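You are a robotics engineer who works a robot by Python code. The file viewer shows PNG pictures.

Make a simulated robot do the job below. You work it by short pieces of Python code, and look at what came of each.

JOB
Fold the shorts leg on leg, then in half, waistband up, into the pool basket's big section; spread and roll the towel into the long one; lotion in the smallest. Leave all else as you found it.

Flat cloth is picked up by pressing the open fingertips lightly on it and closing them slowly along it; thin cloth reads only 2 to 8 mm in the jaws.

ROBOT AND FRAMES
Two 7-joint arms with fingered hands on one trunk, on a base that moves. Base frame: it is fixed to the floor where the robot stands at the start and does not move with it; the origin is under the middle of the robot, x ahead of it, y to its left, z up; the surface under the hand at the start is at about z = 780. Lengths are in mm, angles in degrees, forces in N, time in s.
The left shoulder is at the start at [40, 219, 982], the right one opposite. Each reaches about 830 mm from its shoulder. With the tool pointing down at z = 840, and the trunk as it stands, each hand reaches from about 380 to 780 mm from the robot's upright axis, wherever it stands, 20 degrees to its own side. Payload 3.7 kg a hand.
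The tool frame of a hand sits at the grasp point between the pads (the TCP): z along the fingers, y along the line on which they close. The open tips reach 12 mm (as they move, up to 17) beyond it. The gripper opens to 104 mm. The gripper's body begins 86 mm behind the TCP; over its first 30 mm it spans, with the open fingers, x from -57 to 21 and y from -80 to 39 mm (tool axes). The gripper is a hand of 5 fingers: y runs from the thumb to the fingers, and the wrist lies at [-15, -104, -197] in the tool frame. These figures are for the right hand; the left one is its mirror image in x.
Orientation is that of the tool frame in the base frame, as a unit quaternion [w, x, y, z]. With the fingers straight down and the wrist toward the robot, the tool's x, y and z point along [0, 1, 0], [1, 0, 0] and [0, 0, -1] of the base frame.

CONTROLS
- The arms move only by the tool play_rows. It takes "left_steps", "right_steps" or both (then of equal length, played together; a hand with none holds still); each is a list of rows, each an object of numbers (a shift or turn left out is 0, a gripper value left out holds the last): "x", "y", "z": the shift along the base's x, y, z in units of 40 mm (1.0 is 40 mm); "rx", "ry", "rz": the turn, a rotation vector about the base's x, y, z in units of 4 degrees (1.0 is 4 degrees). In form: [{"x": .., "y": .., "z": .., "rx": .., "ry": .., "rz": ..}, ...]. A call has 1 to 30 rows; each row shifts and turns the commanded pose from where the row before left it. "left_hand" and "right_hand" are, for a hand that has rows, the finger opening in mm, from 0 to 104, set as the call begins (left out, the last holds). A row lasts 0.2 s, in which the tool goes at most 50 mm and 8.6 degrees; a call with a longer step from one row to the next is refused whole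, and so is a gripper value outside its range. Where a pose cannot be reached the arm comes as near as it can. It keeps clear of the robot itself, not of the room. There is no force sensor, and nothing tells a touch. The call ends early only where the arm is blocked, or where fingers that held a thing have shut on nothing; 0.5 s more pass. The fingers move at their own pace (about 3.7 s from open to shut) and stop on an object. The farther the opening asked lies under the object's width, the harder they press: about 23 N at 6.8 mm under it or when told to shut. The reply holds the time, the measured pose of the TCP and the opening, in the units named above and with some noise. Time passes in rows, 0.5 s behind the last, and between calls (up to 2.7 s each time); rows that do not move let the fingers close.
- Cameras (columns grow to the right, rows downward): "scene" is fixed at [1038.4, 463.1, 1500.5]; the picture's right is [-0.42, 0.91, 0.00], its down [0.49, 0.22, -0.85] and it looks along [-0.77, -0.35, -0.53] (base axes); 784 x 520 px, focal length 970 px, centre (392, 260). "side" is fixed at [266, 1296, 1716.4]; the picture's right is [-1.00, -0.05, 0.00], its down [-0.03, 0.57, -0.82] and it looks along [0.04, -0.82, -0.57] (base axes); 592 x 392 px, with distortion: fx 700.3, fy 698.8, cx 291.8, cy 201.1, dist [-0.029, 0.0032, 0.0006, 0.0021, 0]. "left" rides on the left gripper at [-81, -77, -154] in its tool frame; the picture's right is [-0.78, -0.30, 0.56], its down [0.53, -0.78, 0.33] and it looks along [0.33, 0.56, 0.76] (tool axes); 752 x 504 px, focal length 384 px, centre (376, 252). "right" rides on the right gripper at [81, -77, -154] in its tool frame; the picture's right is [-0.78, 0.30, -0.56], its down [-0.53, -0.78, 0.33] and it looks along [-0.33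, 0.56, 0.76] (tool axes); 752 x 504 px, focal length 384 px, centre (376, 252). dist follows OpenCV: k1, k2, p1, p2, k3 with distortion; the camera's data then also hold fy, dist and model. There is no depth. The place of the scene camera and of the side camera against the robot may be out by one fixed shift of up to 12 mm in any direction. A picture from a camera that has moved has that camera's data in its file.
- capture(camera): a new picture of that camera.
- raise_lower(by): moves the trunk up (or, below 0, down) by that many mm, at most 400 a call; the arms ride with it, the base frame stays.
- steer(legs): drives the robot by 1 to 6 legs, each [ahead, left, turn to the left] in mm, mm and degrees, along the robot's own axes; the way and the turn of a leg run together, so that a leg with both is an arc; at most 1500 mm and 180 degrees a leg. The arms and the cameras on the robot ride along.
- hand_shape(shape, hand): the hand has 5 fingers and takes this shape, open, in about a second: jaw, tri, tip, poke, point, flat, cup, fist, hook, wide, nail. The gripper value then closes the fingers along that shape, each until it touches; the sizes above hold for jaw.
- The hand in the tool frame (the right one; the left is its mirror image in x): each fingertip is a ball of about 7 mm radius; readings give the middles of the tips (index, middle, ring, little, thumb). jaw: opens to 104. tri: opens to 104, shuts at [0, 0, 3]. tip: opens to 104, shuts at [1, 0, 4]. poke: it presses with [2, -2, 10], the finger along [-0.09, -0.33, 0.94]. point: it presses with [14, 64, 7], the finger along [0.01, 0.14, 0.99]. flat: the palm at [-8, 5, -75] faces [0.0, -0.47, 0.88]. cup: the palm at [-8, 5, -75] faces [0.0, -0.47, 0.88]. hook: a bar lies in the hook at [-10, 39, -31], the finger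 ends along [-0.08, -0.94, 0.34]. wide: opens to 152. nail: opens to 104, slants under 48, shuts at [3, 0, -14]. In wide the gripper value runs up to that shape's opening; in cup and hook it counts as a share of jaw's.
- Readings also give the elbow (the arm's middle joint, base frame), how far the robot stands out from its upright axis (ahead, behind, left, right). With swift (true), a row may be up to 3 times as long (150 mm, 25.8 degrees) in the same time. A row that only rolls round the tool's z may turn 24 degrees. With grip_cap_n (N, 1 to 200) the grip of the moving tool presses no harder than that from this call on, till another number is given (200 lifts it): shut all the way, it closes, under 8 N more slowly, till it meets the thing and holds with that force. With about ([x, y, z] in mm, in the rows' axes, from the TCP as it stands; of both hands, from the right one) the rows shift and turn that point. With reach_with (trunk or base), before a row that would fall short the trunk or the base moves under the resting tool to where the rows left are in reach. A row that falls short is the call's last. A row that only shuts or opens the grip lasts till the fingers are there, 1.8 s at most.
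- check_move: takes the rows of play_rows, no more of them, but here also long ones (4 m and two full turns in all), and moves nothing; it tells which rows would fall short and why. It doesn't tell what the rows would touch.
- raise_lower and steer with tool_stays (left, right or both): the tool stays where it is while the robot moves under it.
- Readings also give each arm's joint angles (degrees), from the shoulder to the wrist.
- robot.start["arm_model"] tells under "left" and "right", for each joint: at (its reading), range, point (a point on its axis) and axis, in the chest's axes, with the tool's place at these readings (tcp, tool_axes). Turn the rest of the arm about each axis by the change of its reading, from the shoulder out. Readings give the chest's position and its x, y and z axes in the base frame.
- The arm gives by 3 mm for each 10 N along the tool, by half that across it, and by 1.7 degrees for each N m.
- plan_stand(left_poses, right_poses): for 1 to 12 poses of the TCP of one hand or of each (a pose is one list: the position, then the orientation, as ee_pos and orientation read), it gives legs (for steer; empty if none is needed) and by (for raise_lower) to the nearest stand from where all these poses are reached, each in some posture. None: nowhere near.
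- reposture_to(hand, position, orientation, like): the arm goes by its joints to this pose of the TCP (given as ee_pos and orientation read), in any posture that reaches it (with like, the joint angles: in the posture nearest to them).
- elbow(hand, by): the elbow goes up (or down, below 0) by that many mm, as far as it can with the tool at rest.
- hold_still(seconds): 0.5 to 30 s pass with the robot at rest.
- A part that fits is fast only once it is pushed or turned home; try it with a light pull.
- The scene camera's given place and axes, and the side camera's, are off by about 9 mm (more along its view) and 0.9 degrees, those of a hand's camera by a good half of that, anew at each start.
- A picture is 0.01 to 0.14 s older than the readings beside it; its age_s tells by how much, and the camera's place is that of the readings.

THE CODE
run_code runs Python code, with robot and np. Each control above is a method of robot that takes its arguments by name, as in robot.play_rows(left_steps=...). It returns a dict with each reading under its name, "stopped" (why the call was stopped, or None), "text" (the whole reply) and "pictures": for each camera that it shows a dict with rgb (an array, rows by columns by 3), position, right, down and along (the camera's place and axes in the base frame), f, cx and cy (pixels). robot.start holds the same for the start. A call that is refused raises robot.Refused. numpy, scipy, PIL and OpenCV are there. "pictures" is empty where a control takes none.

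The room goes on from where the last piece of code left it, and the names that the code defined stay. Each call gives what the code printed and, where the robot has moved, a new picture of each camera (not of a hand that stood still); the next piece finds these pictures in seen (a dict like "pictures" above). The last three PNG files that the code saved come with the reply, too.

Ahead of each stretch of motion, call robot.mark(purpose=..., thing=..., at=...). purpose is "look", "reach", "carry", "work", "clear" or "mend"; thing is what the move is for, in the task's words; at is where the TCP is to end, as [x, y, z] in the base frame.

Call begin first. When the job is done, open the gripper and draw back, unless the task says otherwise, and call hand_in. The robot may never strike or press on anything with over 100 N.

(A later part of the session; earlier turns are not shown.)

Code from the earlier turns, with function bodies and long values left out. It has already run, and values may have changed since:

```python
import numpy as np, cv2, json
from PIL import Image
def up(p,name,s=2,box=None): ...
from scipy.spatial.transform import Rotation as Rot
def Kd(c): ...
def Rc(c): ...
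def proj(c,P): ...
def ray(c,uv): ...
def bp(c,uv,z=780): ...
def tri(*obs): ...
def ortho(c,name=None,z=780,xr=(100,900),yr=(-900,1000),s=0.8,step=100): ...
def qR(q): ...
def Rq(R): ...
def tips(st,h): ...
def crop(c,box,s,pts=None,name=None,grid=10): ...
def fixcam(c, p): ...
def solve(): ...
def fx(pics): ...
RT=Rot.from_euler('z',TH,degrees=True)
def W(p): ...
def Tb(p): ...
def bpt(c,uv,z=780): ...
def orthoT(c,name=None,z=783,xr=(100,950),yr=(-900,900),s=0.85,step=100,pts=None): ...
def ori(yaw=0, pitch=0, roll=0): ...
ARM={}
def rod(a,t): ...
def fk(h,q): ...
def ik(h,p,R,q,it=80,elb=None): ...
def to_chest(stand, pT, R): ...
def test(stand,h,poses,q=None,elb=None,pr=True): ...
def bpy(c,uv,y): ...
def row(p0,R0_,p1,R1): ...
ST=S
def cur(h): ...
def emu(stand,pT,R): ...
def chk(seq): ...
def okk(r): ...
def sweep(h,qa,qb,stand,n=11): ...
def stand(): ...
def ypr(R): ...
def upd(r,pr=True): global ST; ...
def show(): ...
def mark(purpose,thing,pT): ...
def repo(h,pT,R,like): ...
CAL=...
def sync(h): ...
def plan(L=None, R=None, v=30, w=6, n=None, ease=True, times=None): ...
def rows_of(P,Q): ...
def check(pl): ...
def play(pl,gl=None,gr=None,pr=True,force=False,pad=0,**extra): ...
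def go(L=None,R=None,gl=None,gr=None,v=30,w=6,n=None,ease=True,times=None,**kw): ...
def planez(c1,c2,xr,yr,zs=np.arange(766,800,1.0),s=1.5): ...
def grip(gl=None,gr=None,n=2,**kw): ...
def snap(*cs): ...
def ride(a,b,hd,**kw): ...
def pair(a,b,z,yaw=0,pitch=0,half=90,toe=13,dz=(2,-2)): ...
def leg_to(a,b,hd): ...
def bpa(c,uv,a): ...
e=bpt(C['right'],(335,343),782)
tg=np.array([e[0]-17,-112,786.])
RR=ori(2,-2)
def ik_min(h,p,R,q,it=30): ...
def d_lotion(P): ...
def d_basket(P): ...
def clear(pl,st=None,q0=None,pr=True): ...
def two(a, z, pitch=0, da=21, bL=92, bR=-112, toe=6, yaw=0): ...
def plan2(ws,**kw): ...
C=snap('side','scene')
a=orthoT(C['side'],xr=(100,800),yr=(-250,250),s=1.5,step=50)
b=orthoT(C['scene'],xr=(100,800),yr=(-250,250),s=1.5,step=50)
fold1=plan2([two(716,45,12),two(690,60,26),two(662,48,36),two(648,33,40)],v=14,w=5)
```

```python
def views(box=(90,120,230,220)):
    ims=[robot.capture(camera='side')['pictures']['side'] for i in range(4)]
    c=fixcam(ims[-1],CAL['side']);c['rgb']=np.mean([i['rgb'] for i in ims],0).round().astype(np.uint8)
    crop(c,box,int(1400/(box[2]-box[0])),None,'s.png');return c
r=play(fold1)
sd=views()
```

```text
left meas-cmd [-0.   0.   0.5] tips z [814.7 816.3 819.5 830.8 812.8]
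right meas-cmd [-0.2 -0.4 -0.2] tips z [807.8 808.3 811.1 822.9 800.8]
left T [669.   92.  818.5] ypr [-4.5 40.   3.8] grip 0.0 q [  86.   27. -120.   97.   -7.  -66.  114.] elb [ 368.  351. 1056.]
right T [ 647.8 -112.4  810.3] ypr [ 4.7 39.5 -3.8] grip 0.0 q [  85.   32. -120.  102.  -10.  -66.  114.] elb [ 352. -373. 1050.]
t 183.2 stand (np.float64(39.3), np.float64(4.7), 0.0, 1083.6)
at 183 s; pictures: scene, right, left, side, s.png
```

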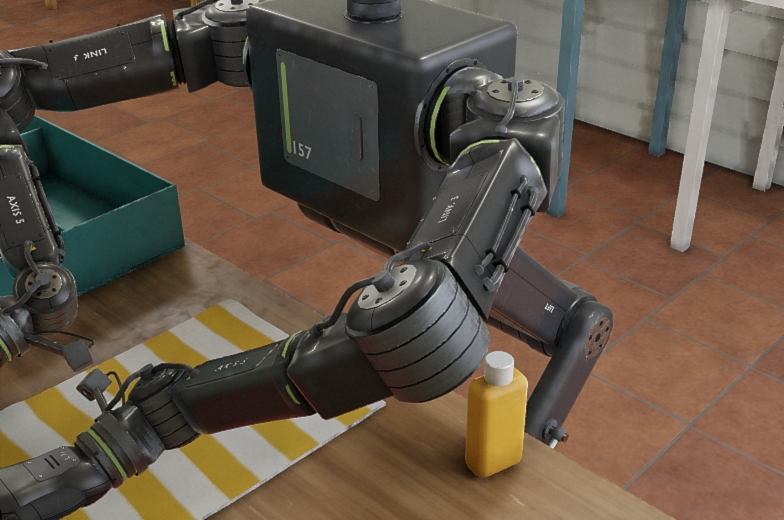

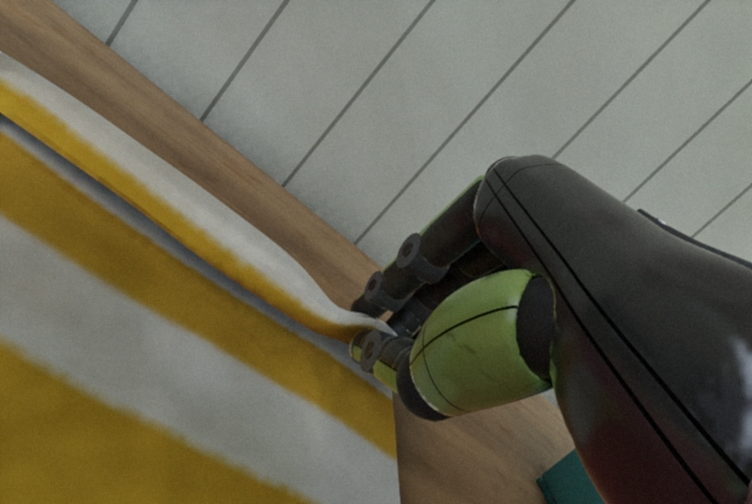

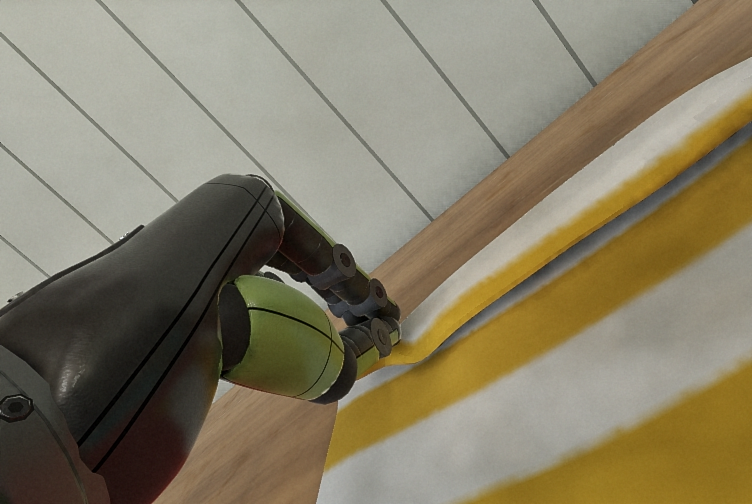

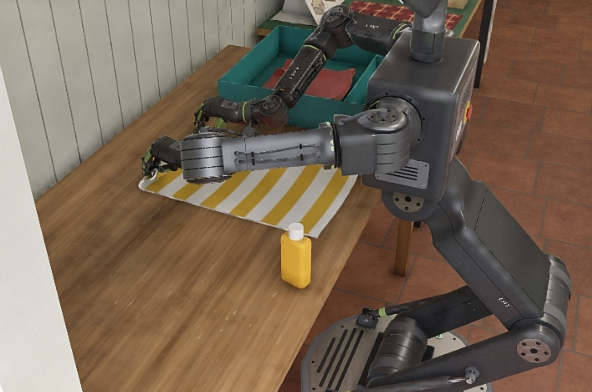

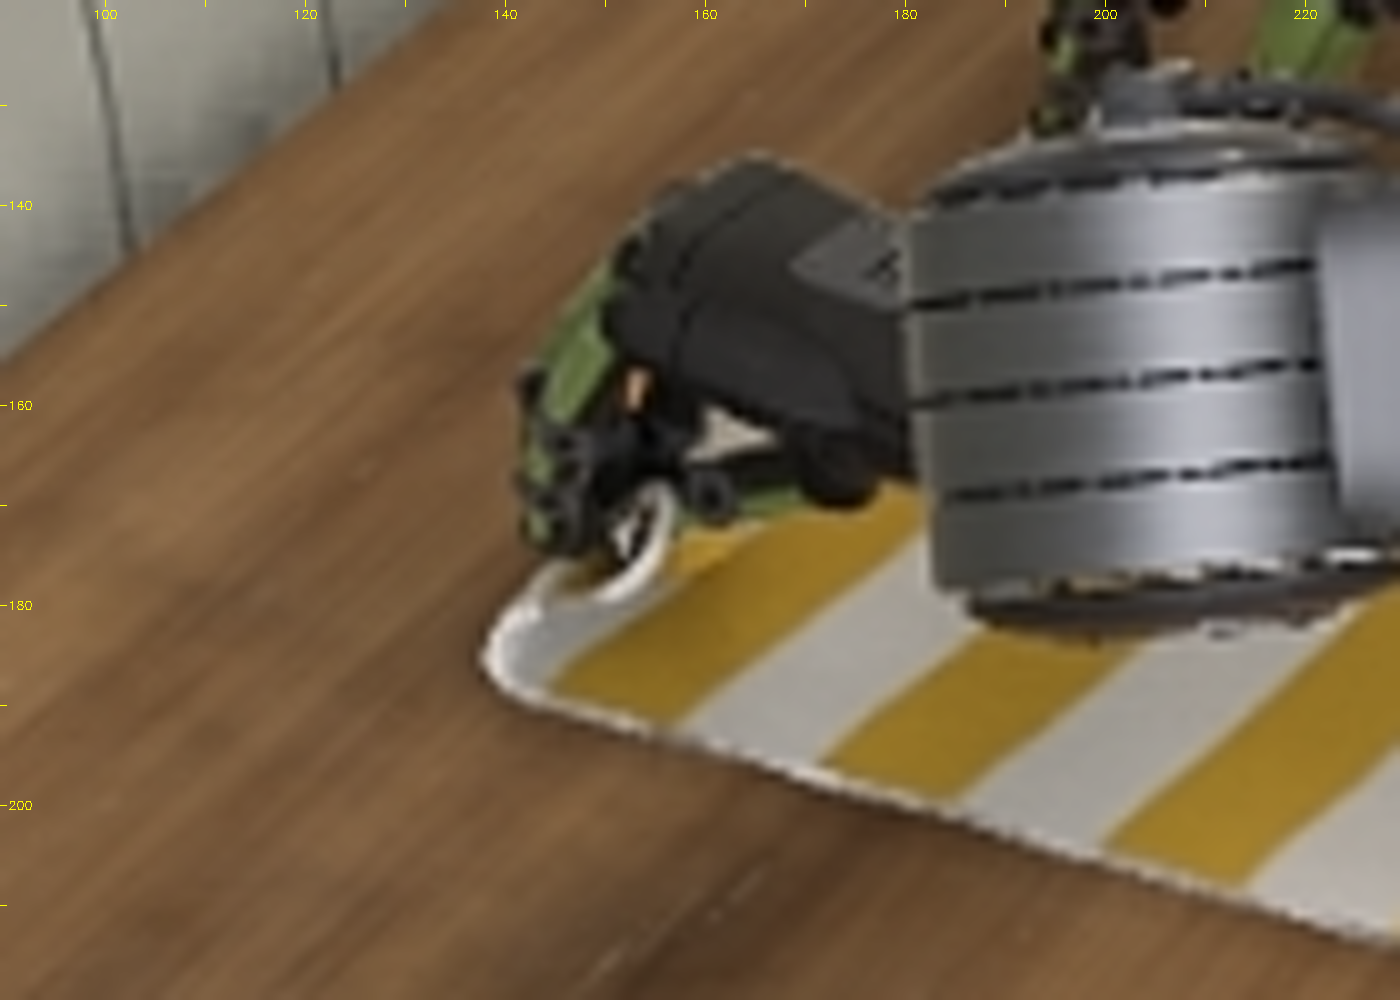

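```python
def sect(c,b,name=None,ar=(560,800),zr=(760,880),s=6):
    A,Z=np.meshgrid(np.arange(ar[1],ar[0],-1/s),np.arange(zr[1],zr[0],-1/s))
    uv=proj(c,np.stack([A,np.full_like(A,b),Z],-1)@RT.as_matrix().T).astype(np.float32);uv=np.nan_to_num(uv,nan=-10)
    im=cv2.remap(np.ascontiguousarray(c['rgb']),uv[...,0],uv[...,1],cv2.INTER_CUBIC);ov=im.copy()
    for a_ in range(ar[0]//20*20,ar[1]+1,20): x=int((ar[1]-a_)*s);cv2.line(ov,(x,0),(x,im.shape[0]),(0,255,255),1)
    for z_ in range(zr[0]//20*20,zr[1]+1,20): y=int((zr[1]-z_)*s);cv2.line(ov,(0,y),(im.shape[1],y),(0,255,255),1)
    im=cv2.addWeighted(im,0.8,ov,0.2,0)
    for a_ in range(ar[0]//20*20,ar[1]+1,20): cv2.putText(im,str(a_),(int((ar[1]-a_)*s)+2,14),0,0.5,(0,255,255),1)
    for z_ in range(zr[0]//20*20,zr[1]+1,20): cv2.putText(im,str(z_),(2,int((zr[1]-z_)*s)-2),0,0.5,(0,255,255),1)
    if name: Image.fromarray(im).save(name)
    return im
def sideavg(n=5,cam='side'):
    ims=[robot.capture(camera=cam)['pictures'][cam] for i in range(n)]
    c=fixcam(ims[-1],CAL[cam]);c['rgb']=np.mean([i['rgb'] for i in ims],0).round().astype(np.uint8);return c
sect(sd,142,'a.png')
mark('work','towel',(640,-112,840))
r=play(plan2([two(642,33,40)],n=2),gl=26,gr=26,pad=3,pr=False)
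r=play(plan2([two(618,34,38),two(606,48,26),two(625,66,6)],v=16,w=6),gl=60,gr=60)
sd=sideavg();sect(sd,142,'s.png')
```

```text
left meas-cmd [-0.3  0.3 -0.4] tips z [850.4 850.9 854.4 866.8 843.8]
right meas-cmd [-0.3 -0.4  0.3] tips z [843.3 843.4 847.  860.6 836.4]
left T [645.7  92.3 850.6] ypr [-6.1  6.   0.5] grip 60.3 q [ 104.   26. -118.   91.   56.  -50.   78.] elb [ 366.  346. 1141.]
right T [ 624.7 -112.4  843.8] ypr [ 5.9  6.  -0.7] grip 60.7 q [ 103.   32. -118.   98.   52.  -51.   80.] elb [ 351. -368. 1137.]
t 187.3 stand (np.float64(39.3), np.float64(4.7), 0.0, 1081.3)
at 187 s; pictures: scene, right, left, side, a.png, s.png
```

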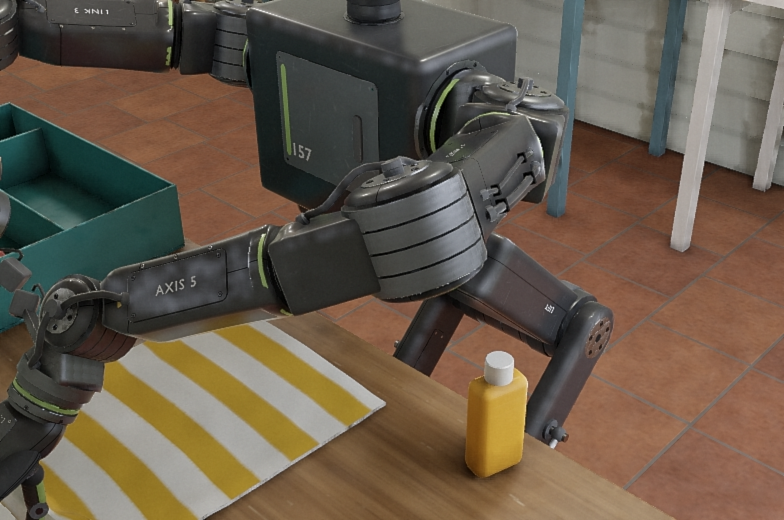

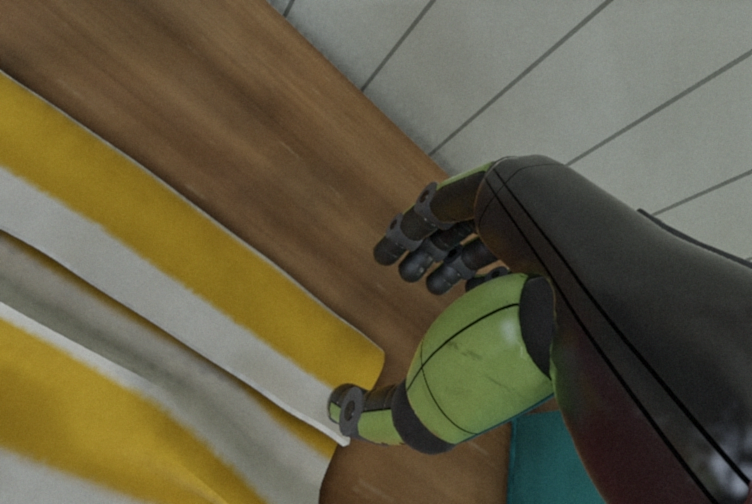

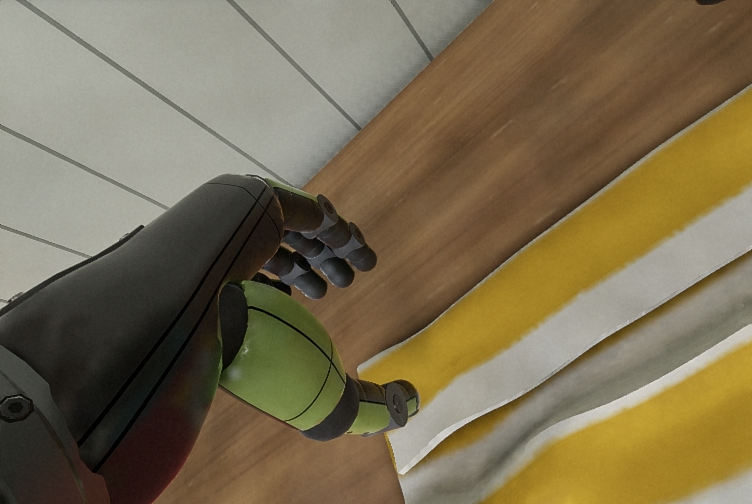

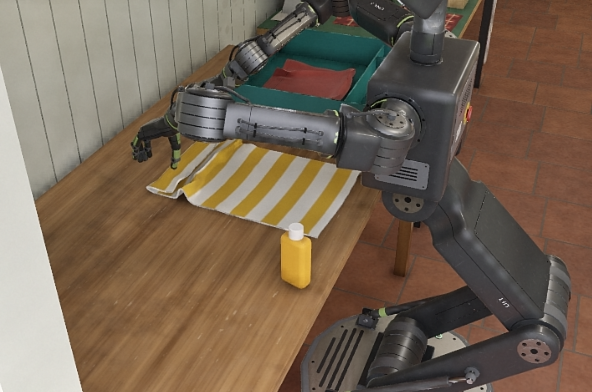

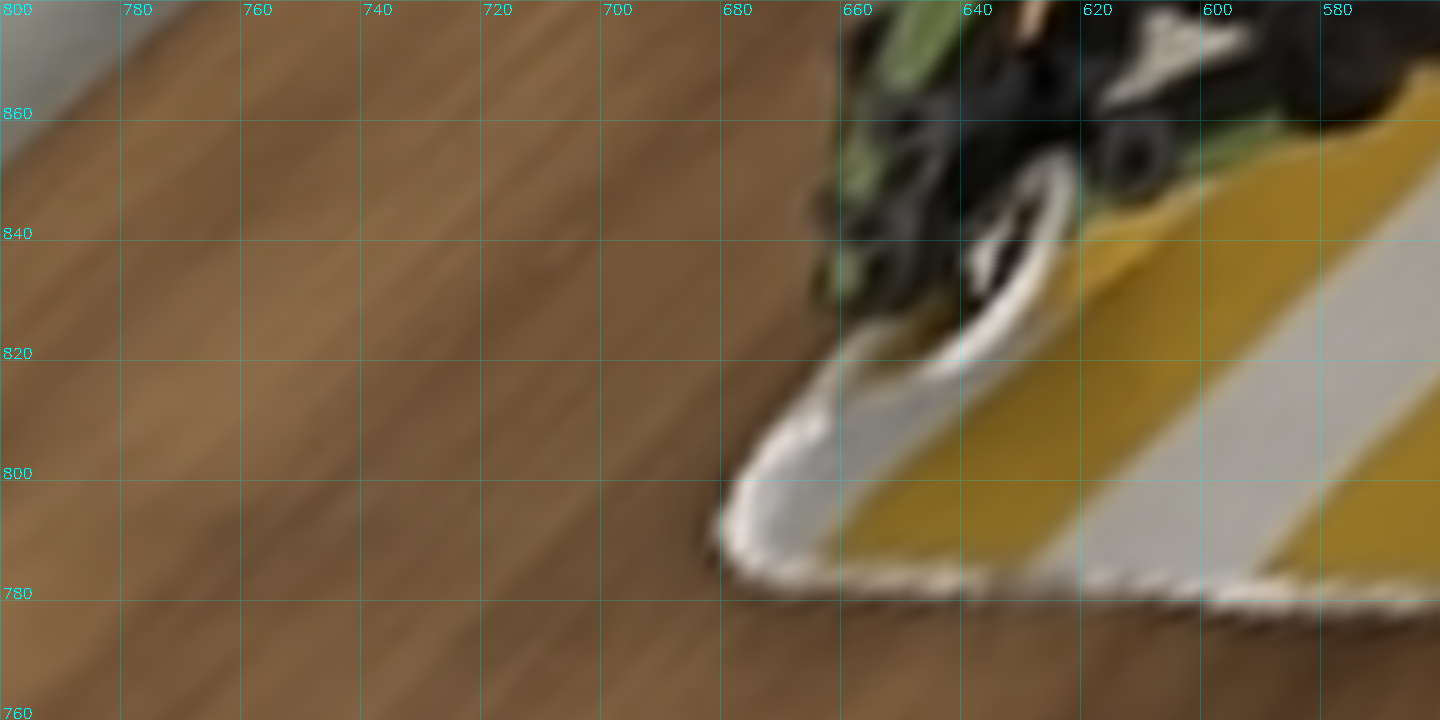

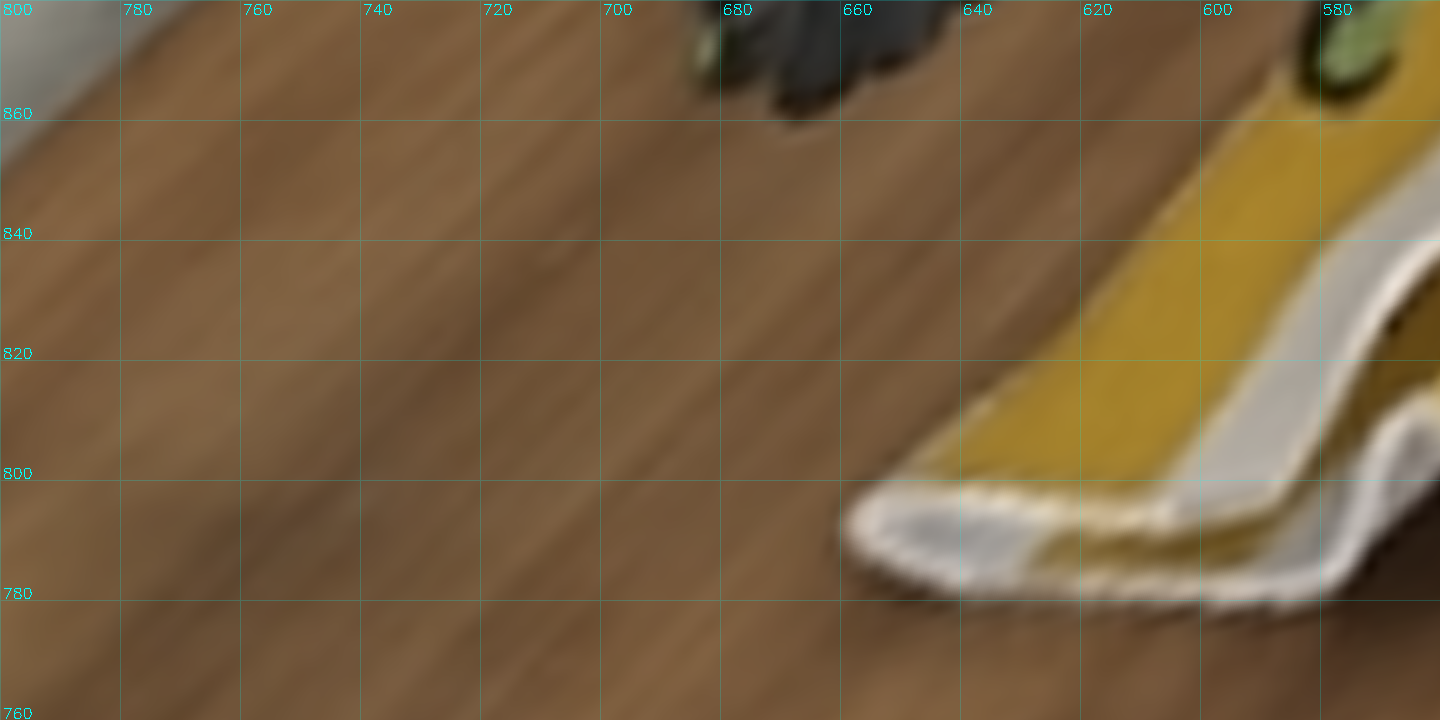

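```python
F=fx(seen)
a=orthoT(F['left'],xr=(520,720),yr=(-200,200),s=2,step=20,z=800);b=orthoT(F['right'],xr=(520,720),yr=(-200,200),s=2,step=20,z=793)
Image.fromarray(np.vstack([a,b])).save('o2.png')
sect(sd,143,'s.png',ar=(480,720))
```

```text
at 187 s; pictures: o2.png, s.png
```

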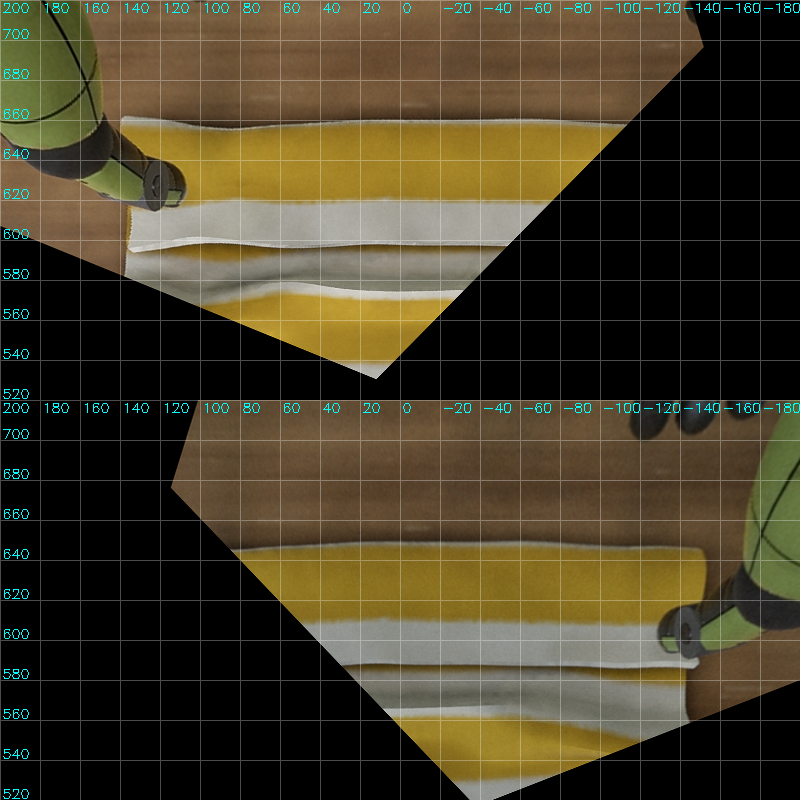

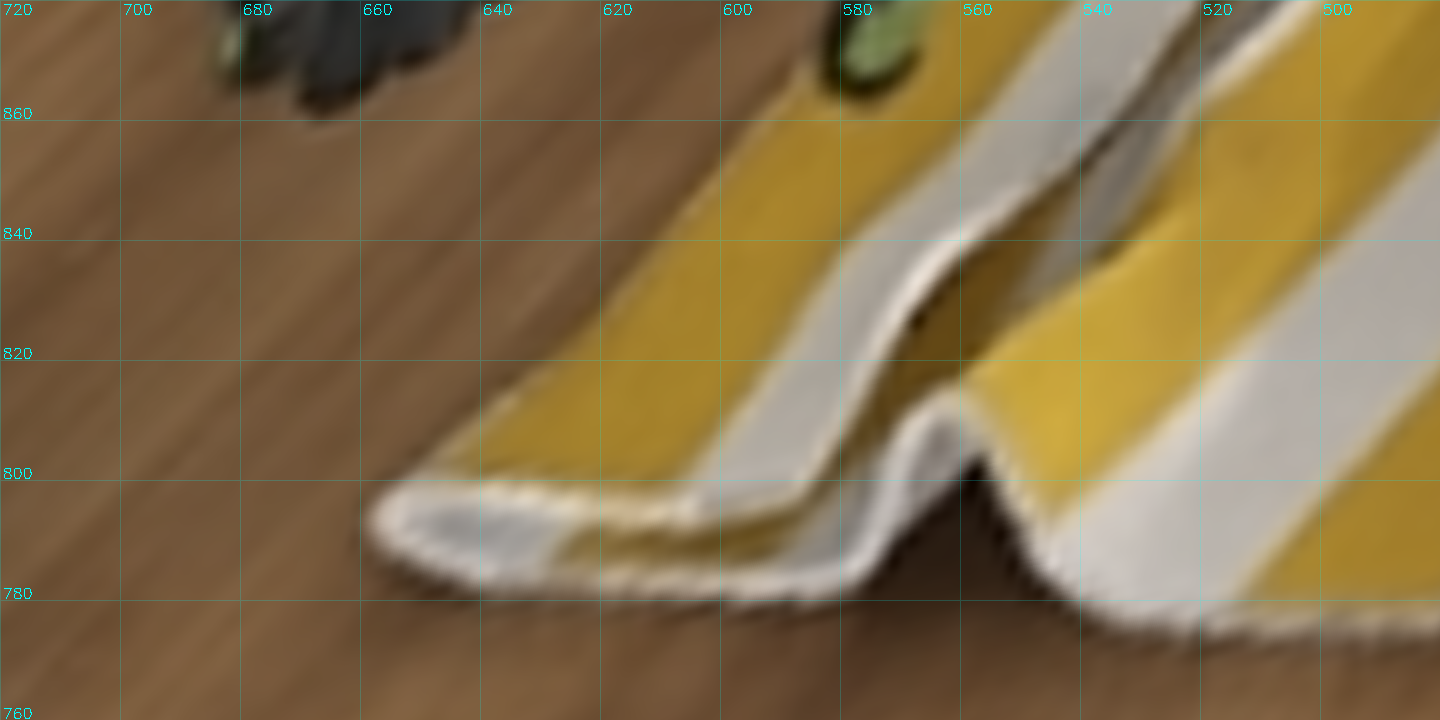

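```python
mark('reach','towel',(635,-108,788))
def two(a,z,pitch=0,da=11,bL=95,bR=-107,toe=6,yaw=0):
    Rp=RT*Rot.from_euler('z',yaw,degrees=True)*Rot.from_euler('y',-pitch,degrees=True)*RT.inv()
    return (np.array([a+da,bL,785+z]),Rp*ori(-toe)),(np.array([a,bR,777.5+z]),Rp*ori(toe))
r=play(plan2([two(636,35,-4),two(636,10,-4)],v=14),gl=42,gr=42)
C=snap('left','right');a=np.hstack([crop(C['left'],(270,200,530,460),2.5),crop(C['right'],(220,200,480,460),2.5)])
mark('work','towel',(635,-108,788))
grip(0,0,n=3)
print(ST['left_fingertips'],ST['right_fingertips'])
C=snap('left','right');b=np.hstack([crop(C['left'],(270,200,530,460),2.5),crop(C['right'],(220,200,480,460),2.5)])
Image.fromarray(np.vstack([a,b])).save('a.png')
sd=sideavg();sect(sd,143,'s.png',ar=(480,720))
```

```text
left meas-cmd [ 0.2 -0.1  4.4] tips z [793.9 793.9 797.4 809.2 798.3]
right meas-cmd [-0.1  0.2  2.4] tips z [784.1 784.7 787.1 799.6 789. ]
left T [647.2  94.9 799.4] ypr [-6.1 -3.8 -0.4] grip 42.2 q [  97.   23. -117.   80.   70.  -48.   65.] elb [ 378.  327. 1112.]
right T [ 635.9 -106.8  789.9] ypr [ 6.  -4.   0.5] grip 42.2 q [  98.   25. -119.   83.   68.  -46.   66.] elb [ 371. -336. 1113.]
t 189.2 stand (np.float64(39.3), np.float64(4.7), 0.0, 1082.3)
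left T [646.3  93.3 799.3] ypr [-6.  -3.9 -0.6] grip 0.0 q [  97.   22. -117.   79.   70.  -48.   65.] elb [ 378.  326. 1112.]
right T [ 636.  -106.   790.6] ypr [ 6.1 -4.   0.5] grip 0.0 q [  98.   25. -119.   83.   68.  -46.   66.] elb [ 370. -336. 1112.]
t 192.3 stand (np.float64(39.3), np.float64(4.7), 0.0, 1082.1)
[[-5.3, -1.2, 2.6], [12.8, -0.9, 3.4], [27.8, -0.6, 0.2], [43.2, 0.9, -12.4], [0.1, -18.0, 2.9]] [[6.4, 0.6, 3.1], [-9.6, 0.2, 4.5], [-26.3, -0.2, 0.5], [-42.8, 1.9, -11.4], [0.3, -15.7, 2.6]]
at 192 s; pictures: scene, right, left, side, a.png, s.png
```

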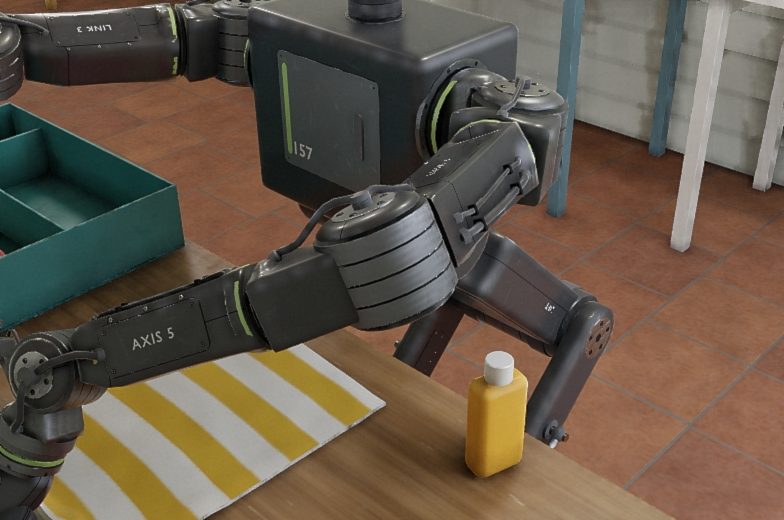

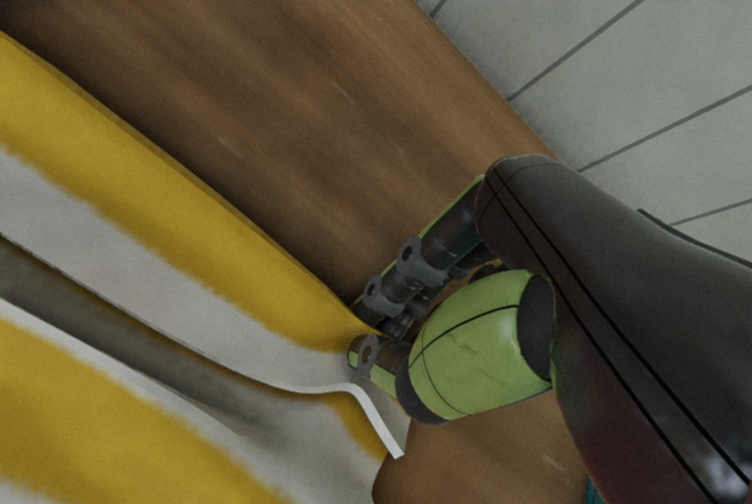

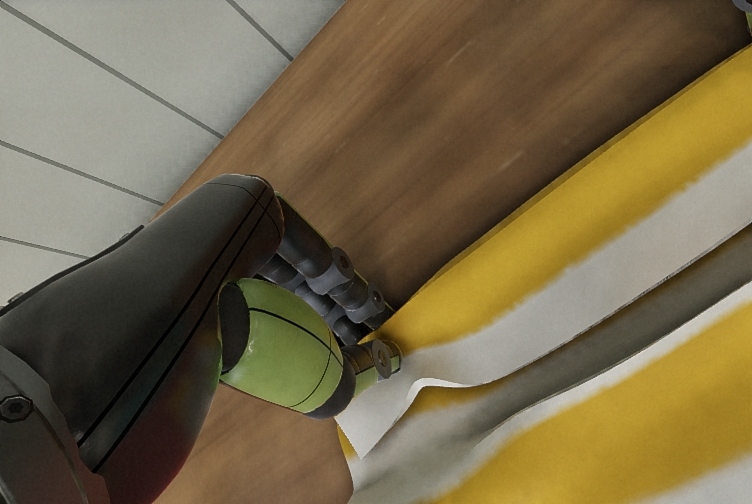

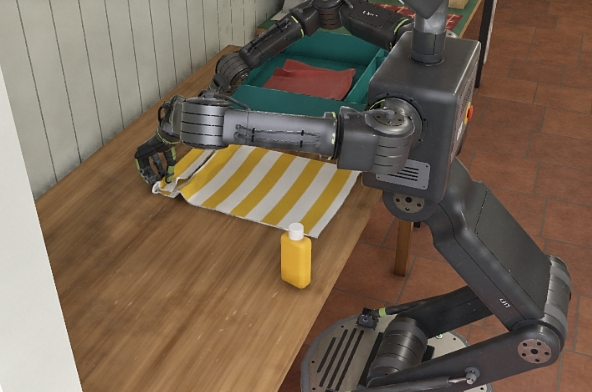

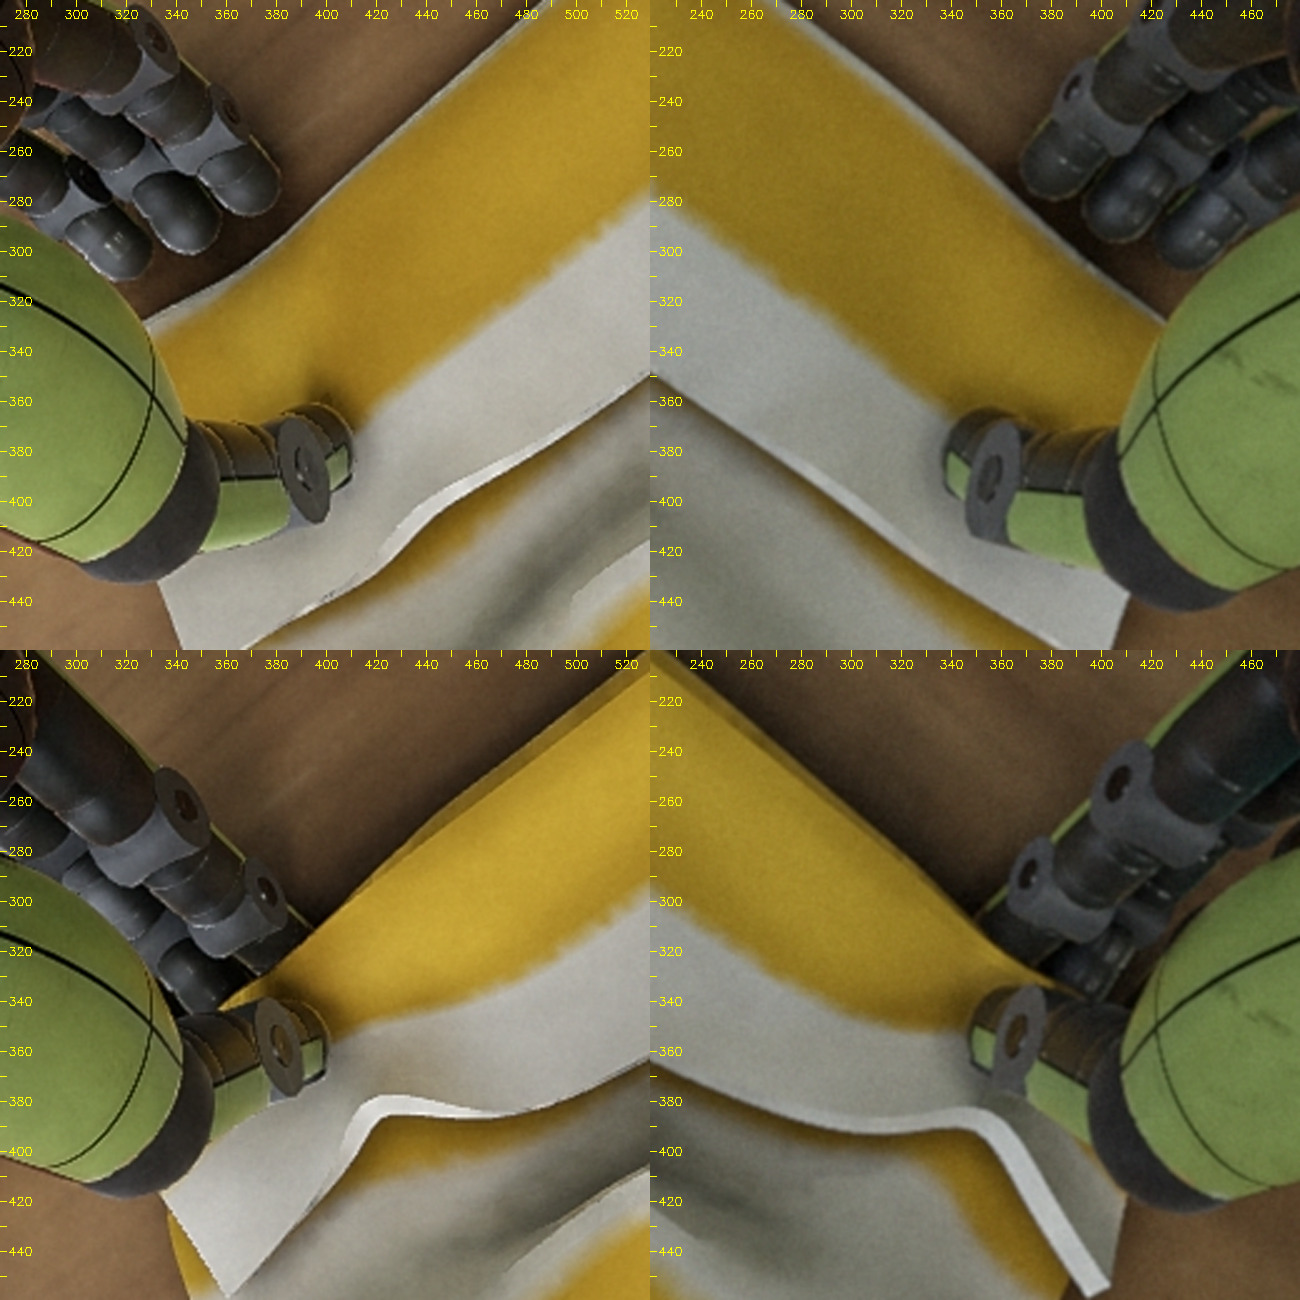

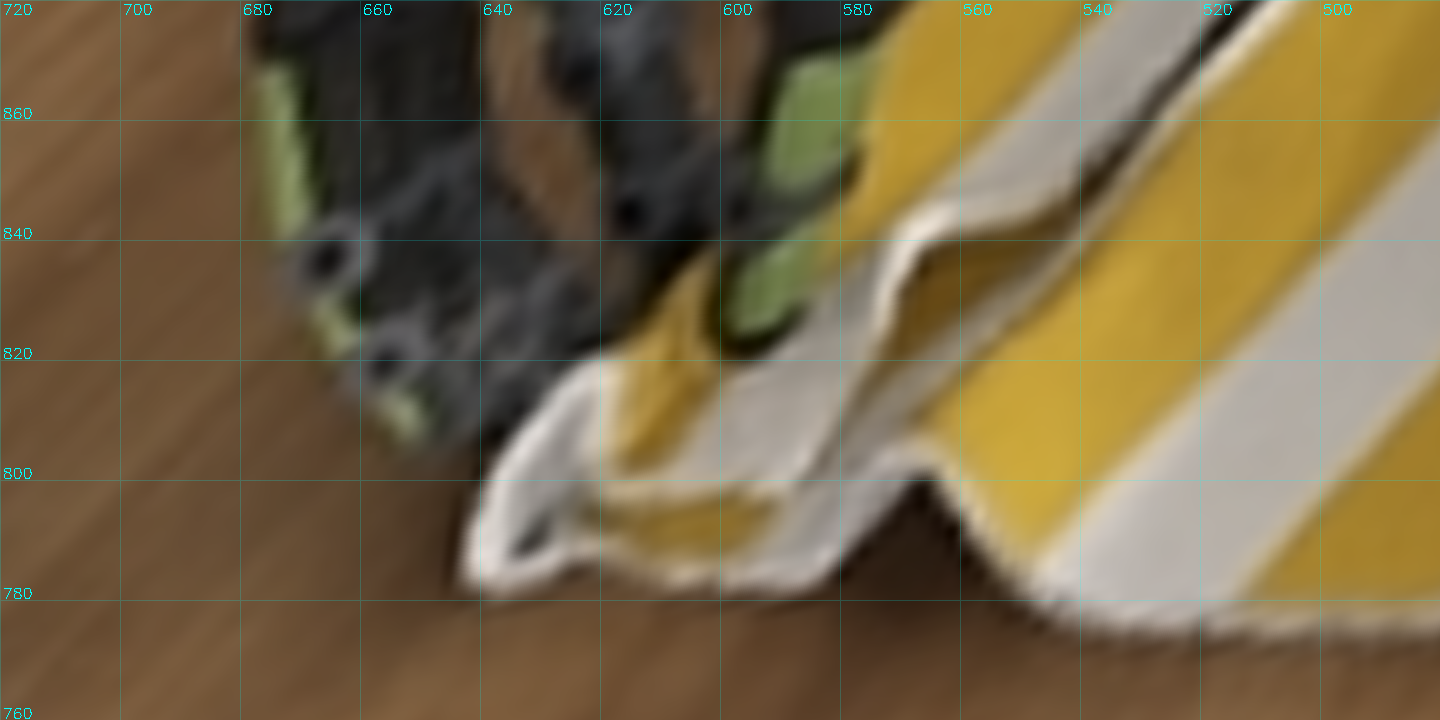

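```python
mark('work','towel',(645,-107,808))
r=play(plan2([two(645,19,-2),two(676,20,2),two(668,31,20),two(645,32,42)],v=12,w=5))
sd=sideavg();sect(sd,143,'s.png',ar=(500,740))
```

```text
left meas-cmd [-0.5  0.7 -0.1] tips z [814.5 815.4 818.3 829.8 803.9]
right meas-cmd [-0.2 -0.1 -0.4] tips z [806.4 806.4 810.4 821.8 797.9]
left T [655.5  95.7 816.9] ypr [-4.4 41.9  4.1] grip 0.0 q [  84.   29. -119.  100.  -11.  -69.  114.] elb [ 363.  360. 1046.]
right T [ 644.8 -107.1  809.1] ypr [ 4.5 41.4 -3.9] grip 0.0 q [  82.   32. -118.  102.  -13.  -68.  113.] elb [ 350. -372. 1037.]
t 196.0 stand (np.float64(39.3), np.float64(4.7), 0.0, 1082.3)
at 196 s; pictures: scene, right, left, side, s.png
```

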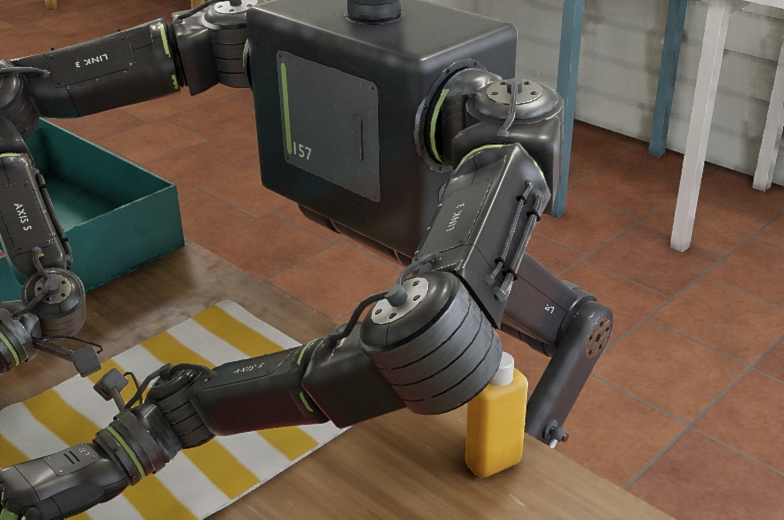

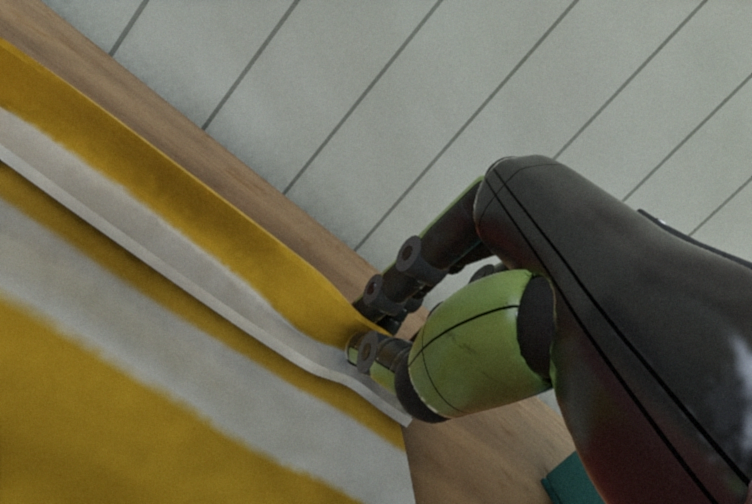

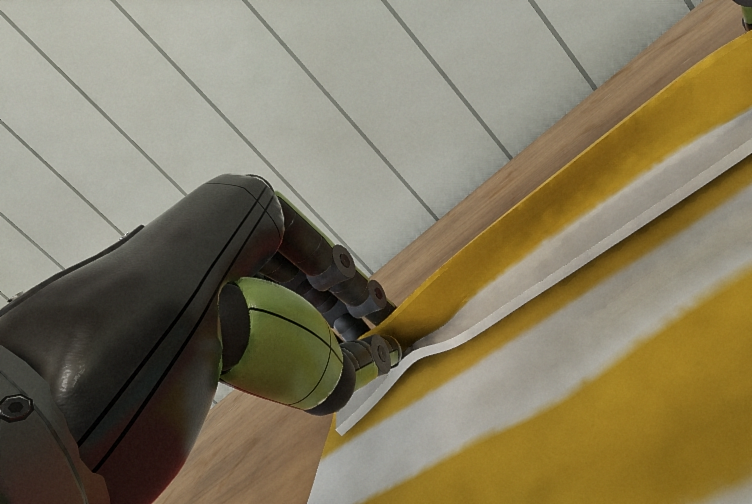

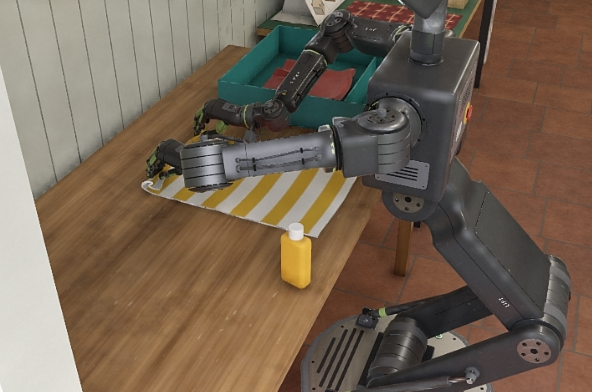

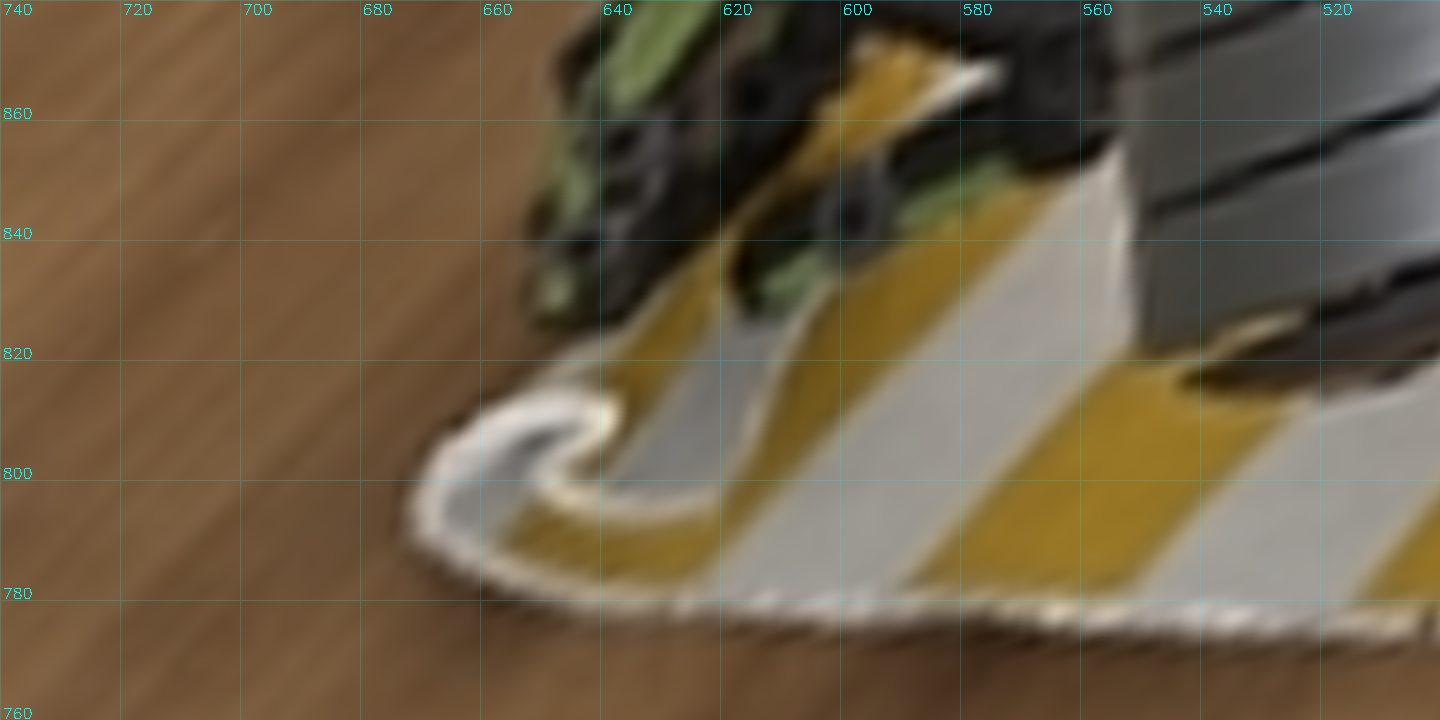

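```python
show()
```

```text
left T [655.5  95.7 816.9] ypr [-4.4 41.9  4.1] grip 0.0 q [  84.   29. -119.  100.  -11.  -69.  114.] elb [ 363.  360. 1046.]
right T [ 644.8 -107.1  809.1] ypr [ 4.5 41.4 -3.9] grip 0.0 q [  82.   32. -118.  102.  -13.  -68.  113.] elb [ 350. -372. 1037.]
t 196.0 stand (np.float64(39.3), np.float64(4.7), 0.0, 1082.3)
at 196 s; pictures: none, as the robot has not moved
```

```python
P=snap('scene','left','right')
c=sideavg()
sect(c,143,'s1.png',ar=(560,760))
Image.fromarray(P['scene']['rgb']).resize((1568,1040),Image.LANCZOS).save('s2.png')
Image.fromarray(np.hstack([P['left']['rgb'],P['right']['rgb']])).save('s3.png')
print(tips(ST,'left').round(0)); print(tips(ST,'right').round(0))
```

```text
[[ 650. -129.  815.]
 [ 660. -113.  815.]
 [ 662.  -97.  818.]
 [ 661.  -81.  830.]
 [ 642. -119.  804.]]
[[ 579. -307.  806.]
 [ 577. -319.  806.]
 [ 568. -337.  810.]
 [ 558. -350.  822.]
 [ 565. -308.  798.]]
at 196 s; pictures: s1.png, s2.png, s3.png
```

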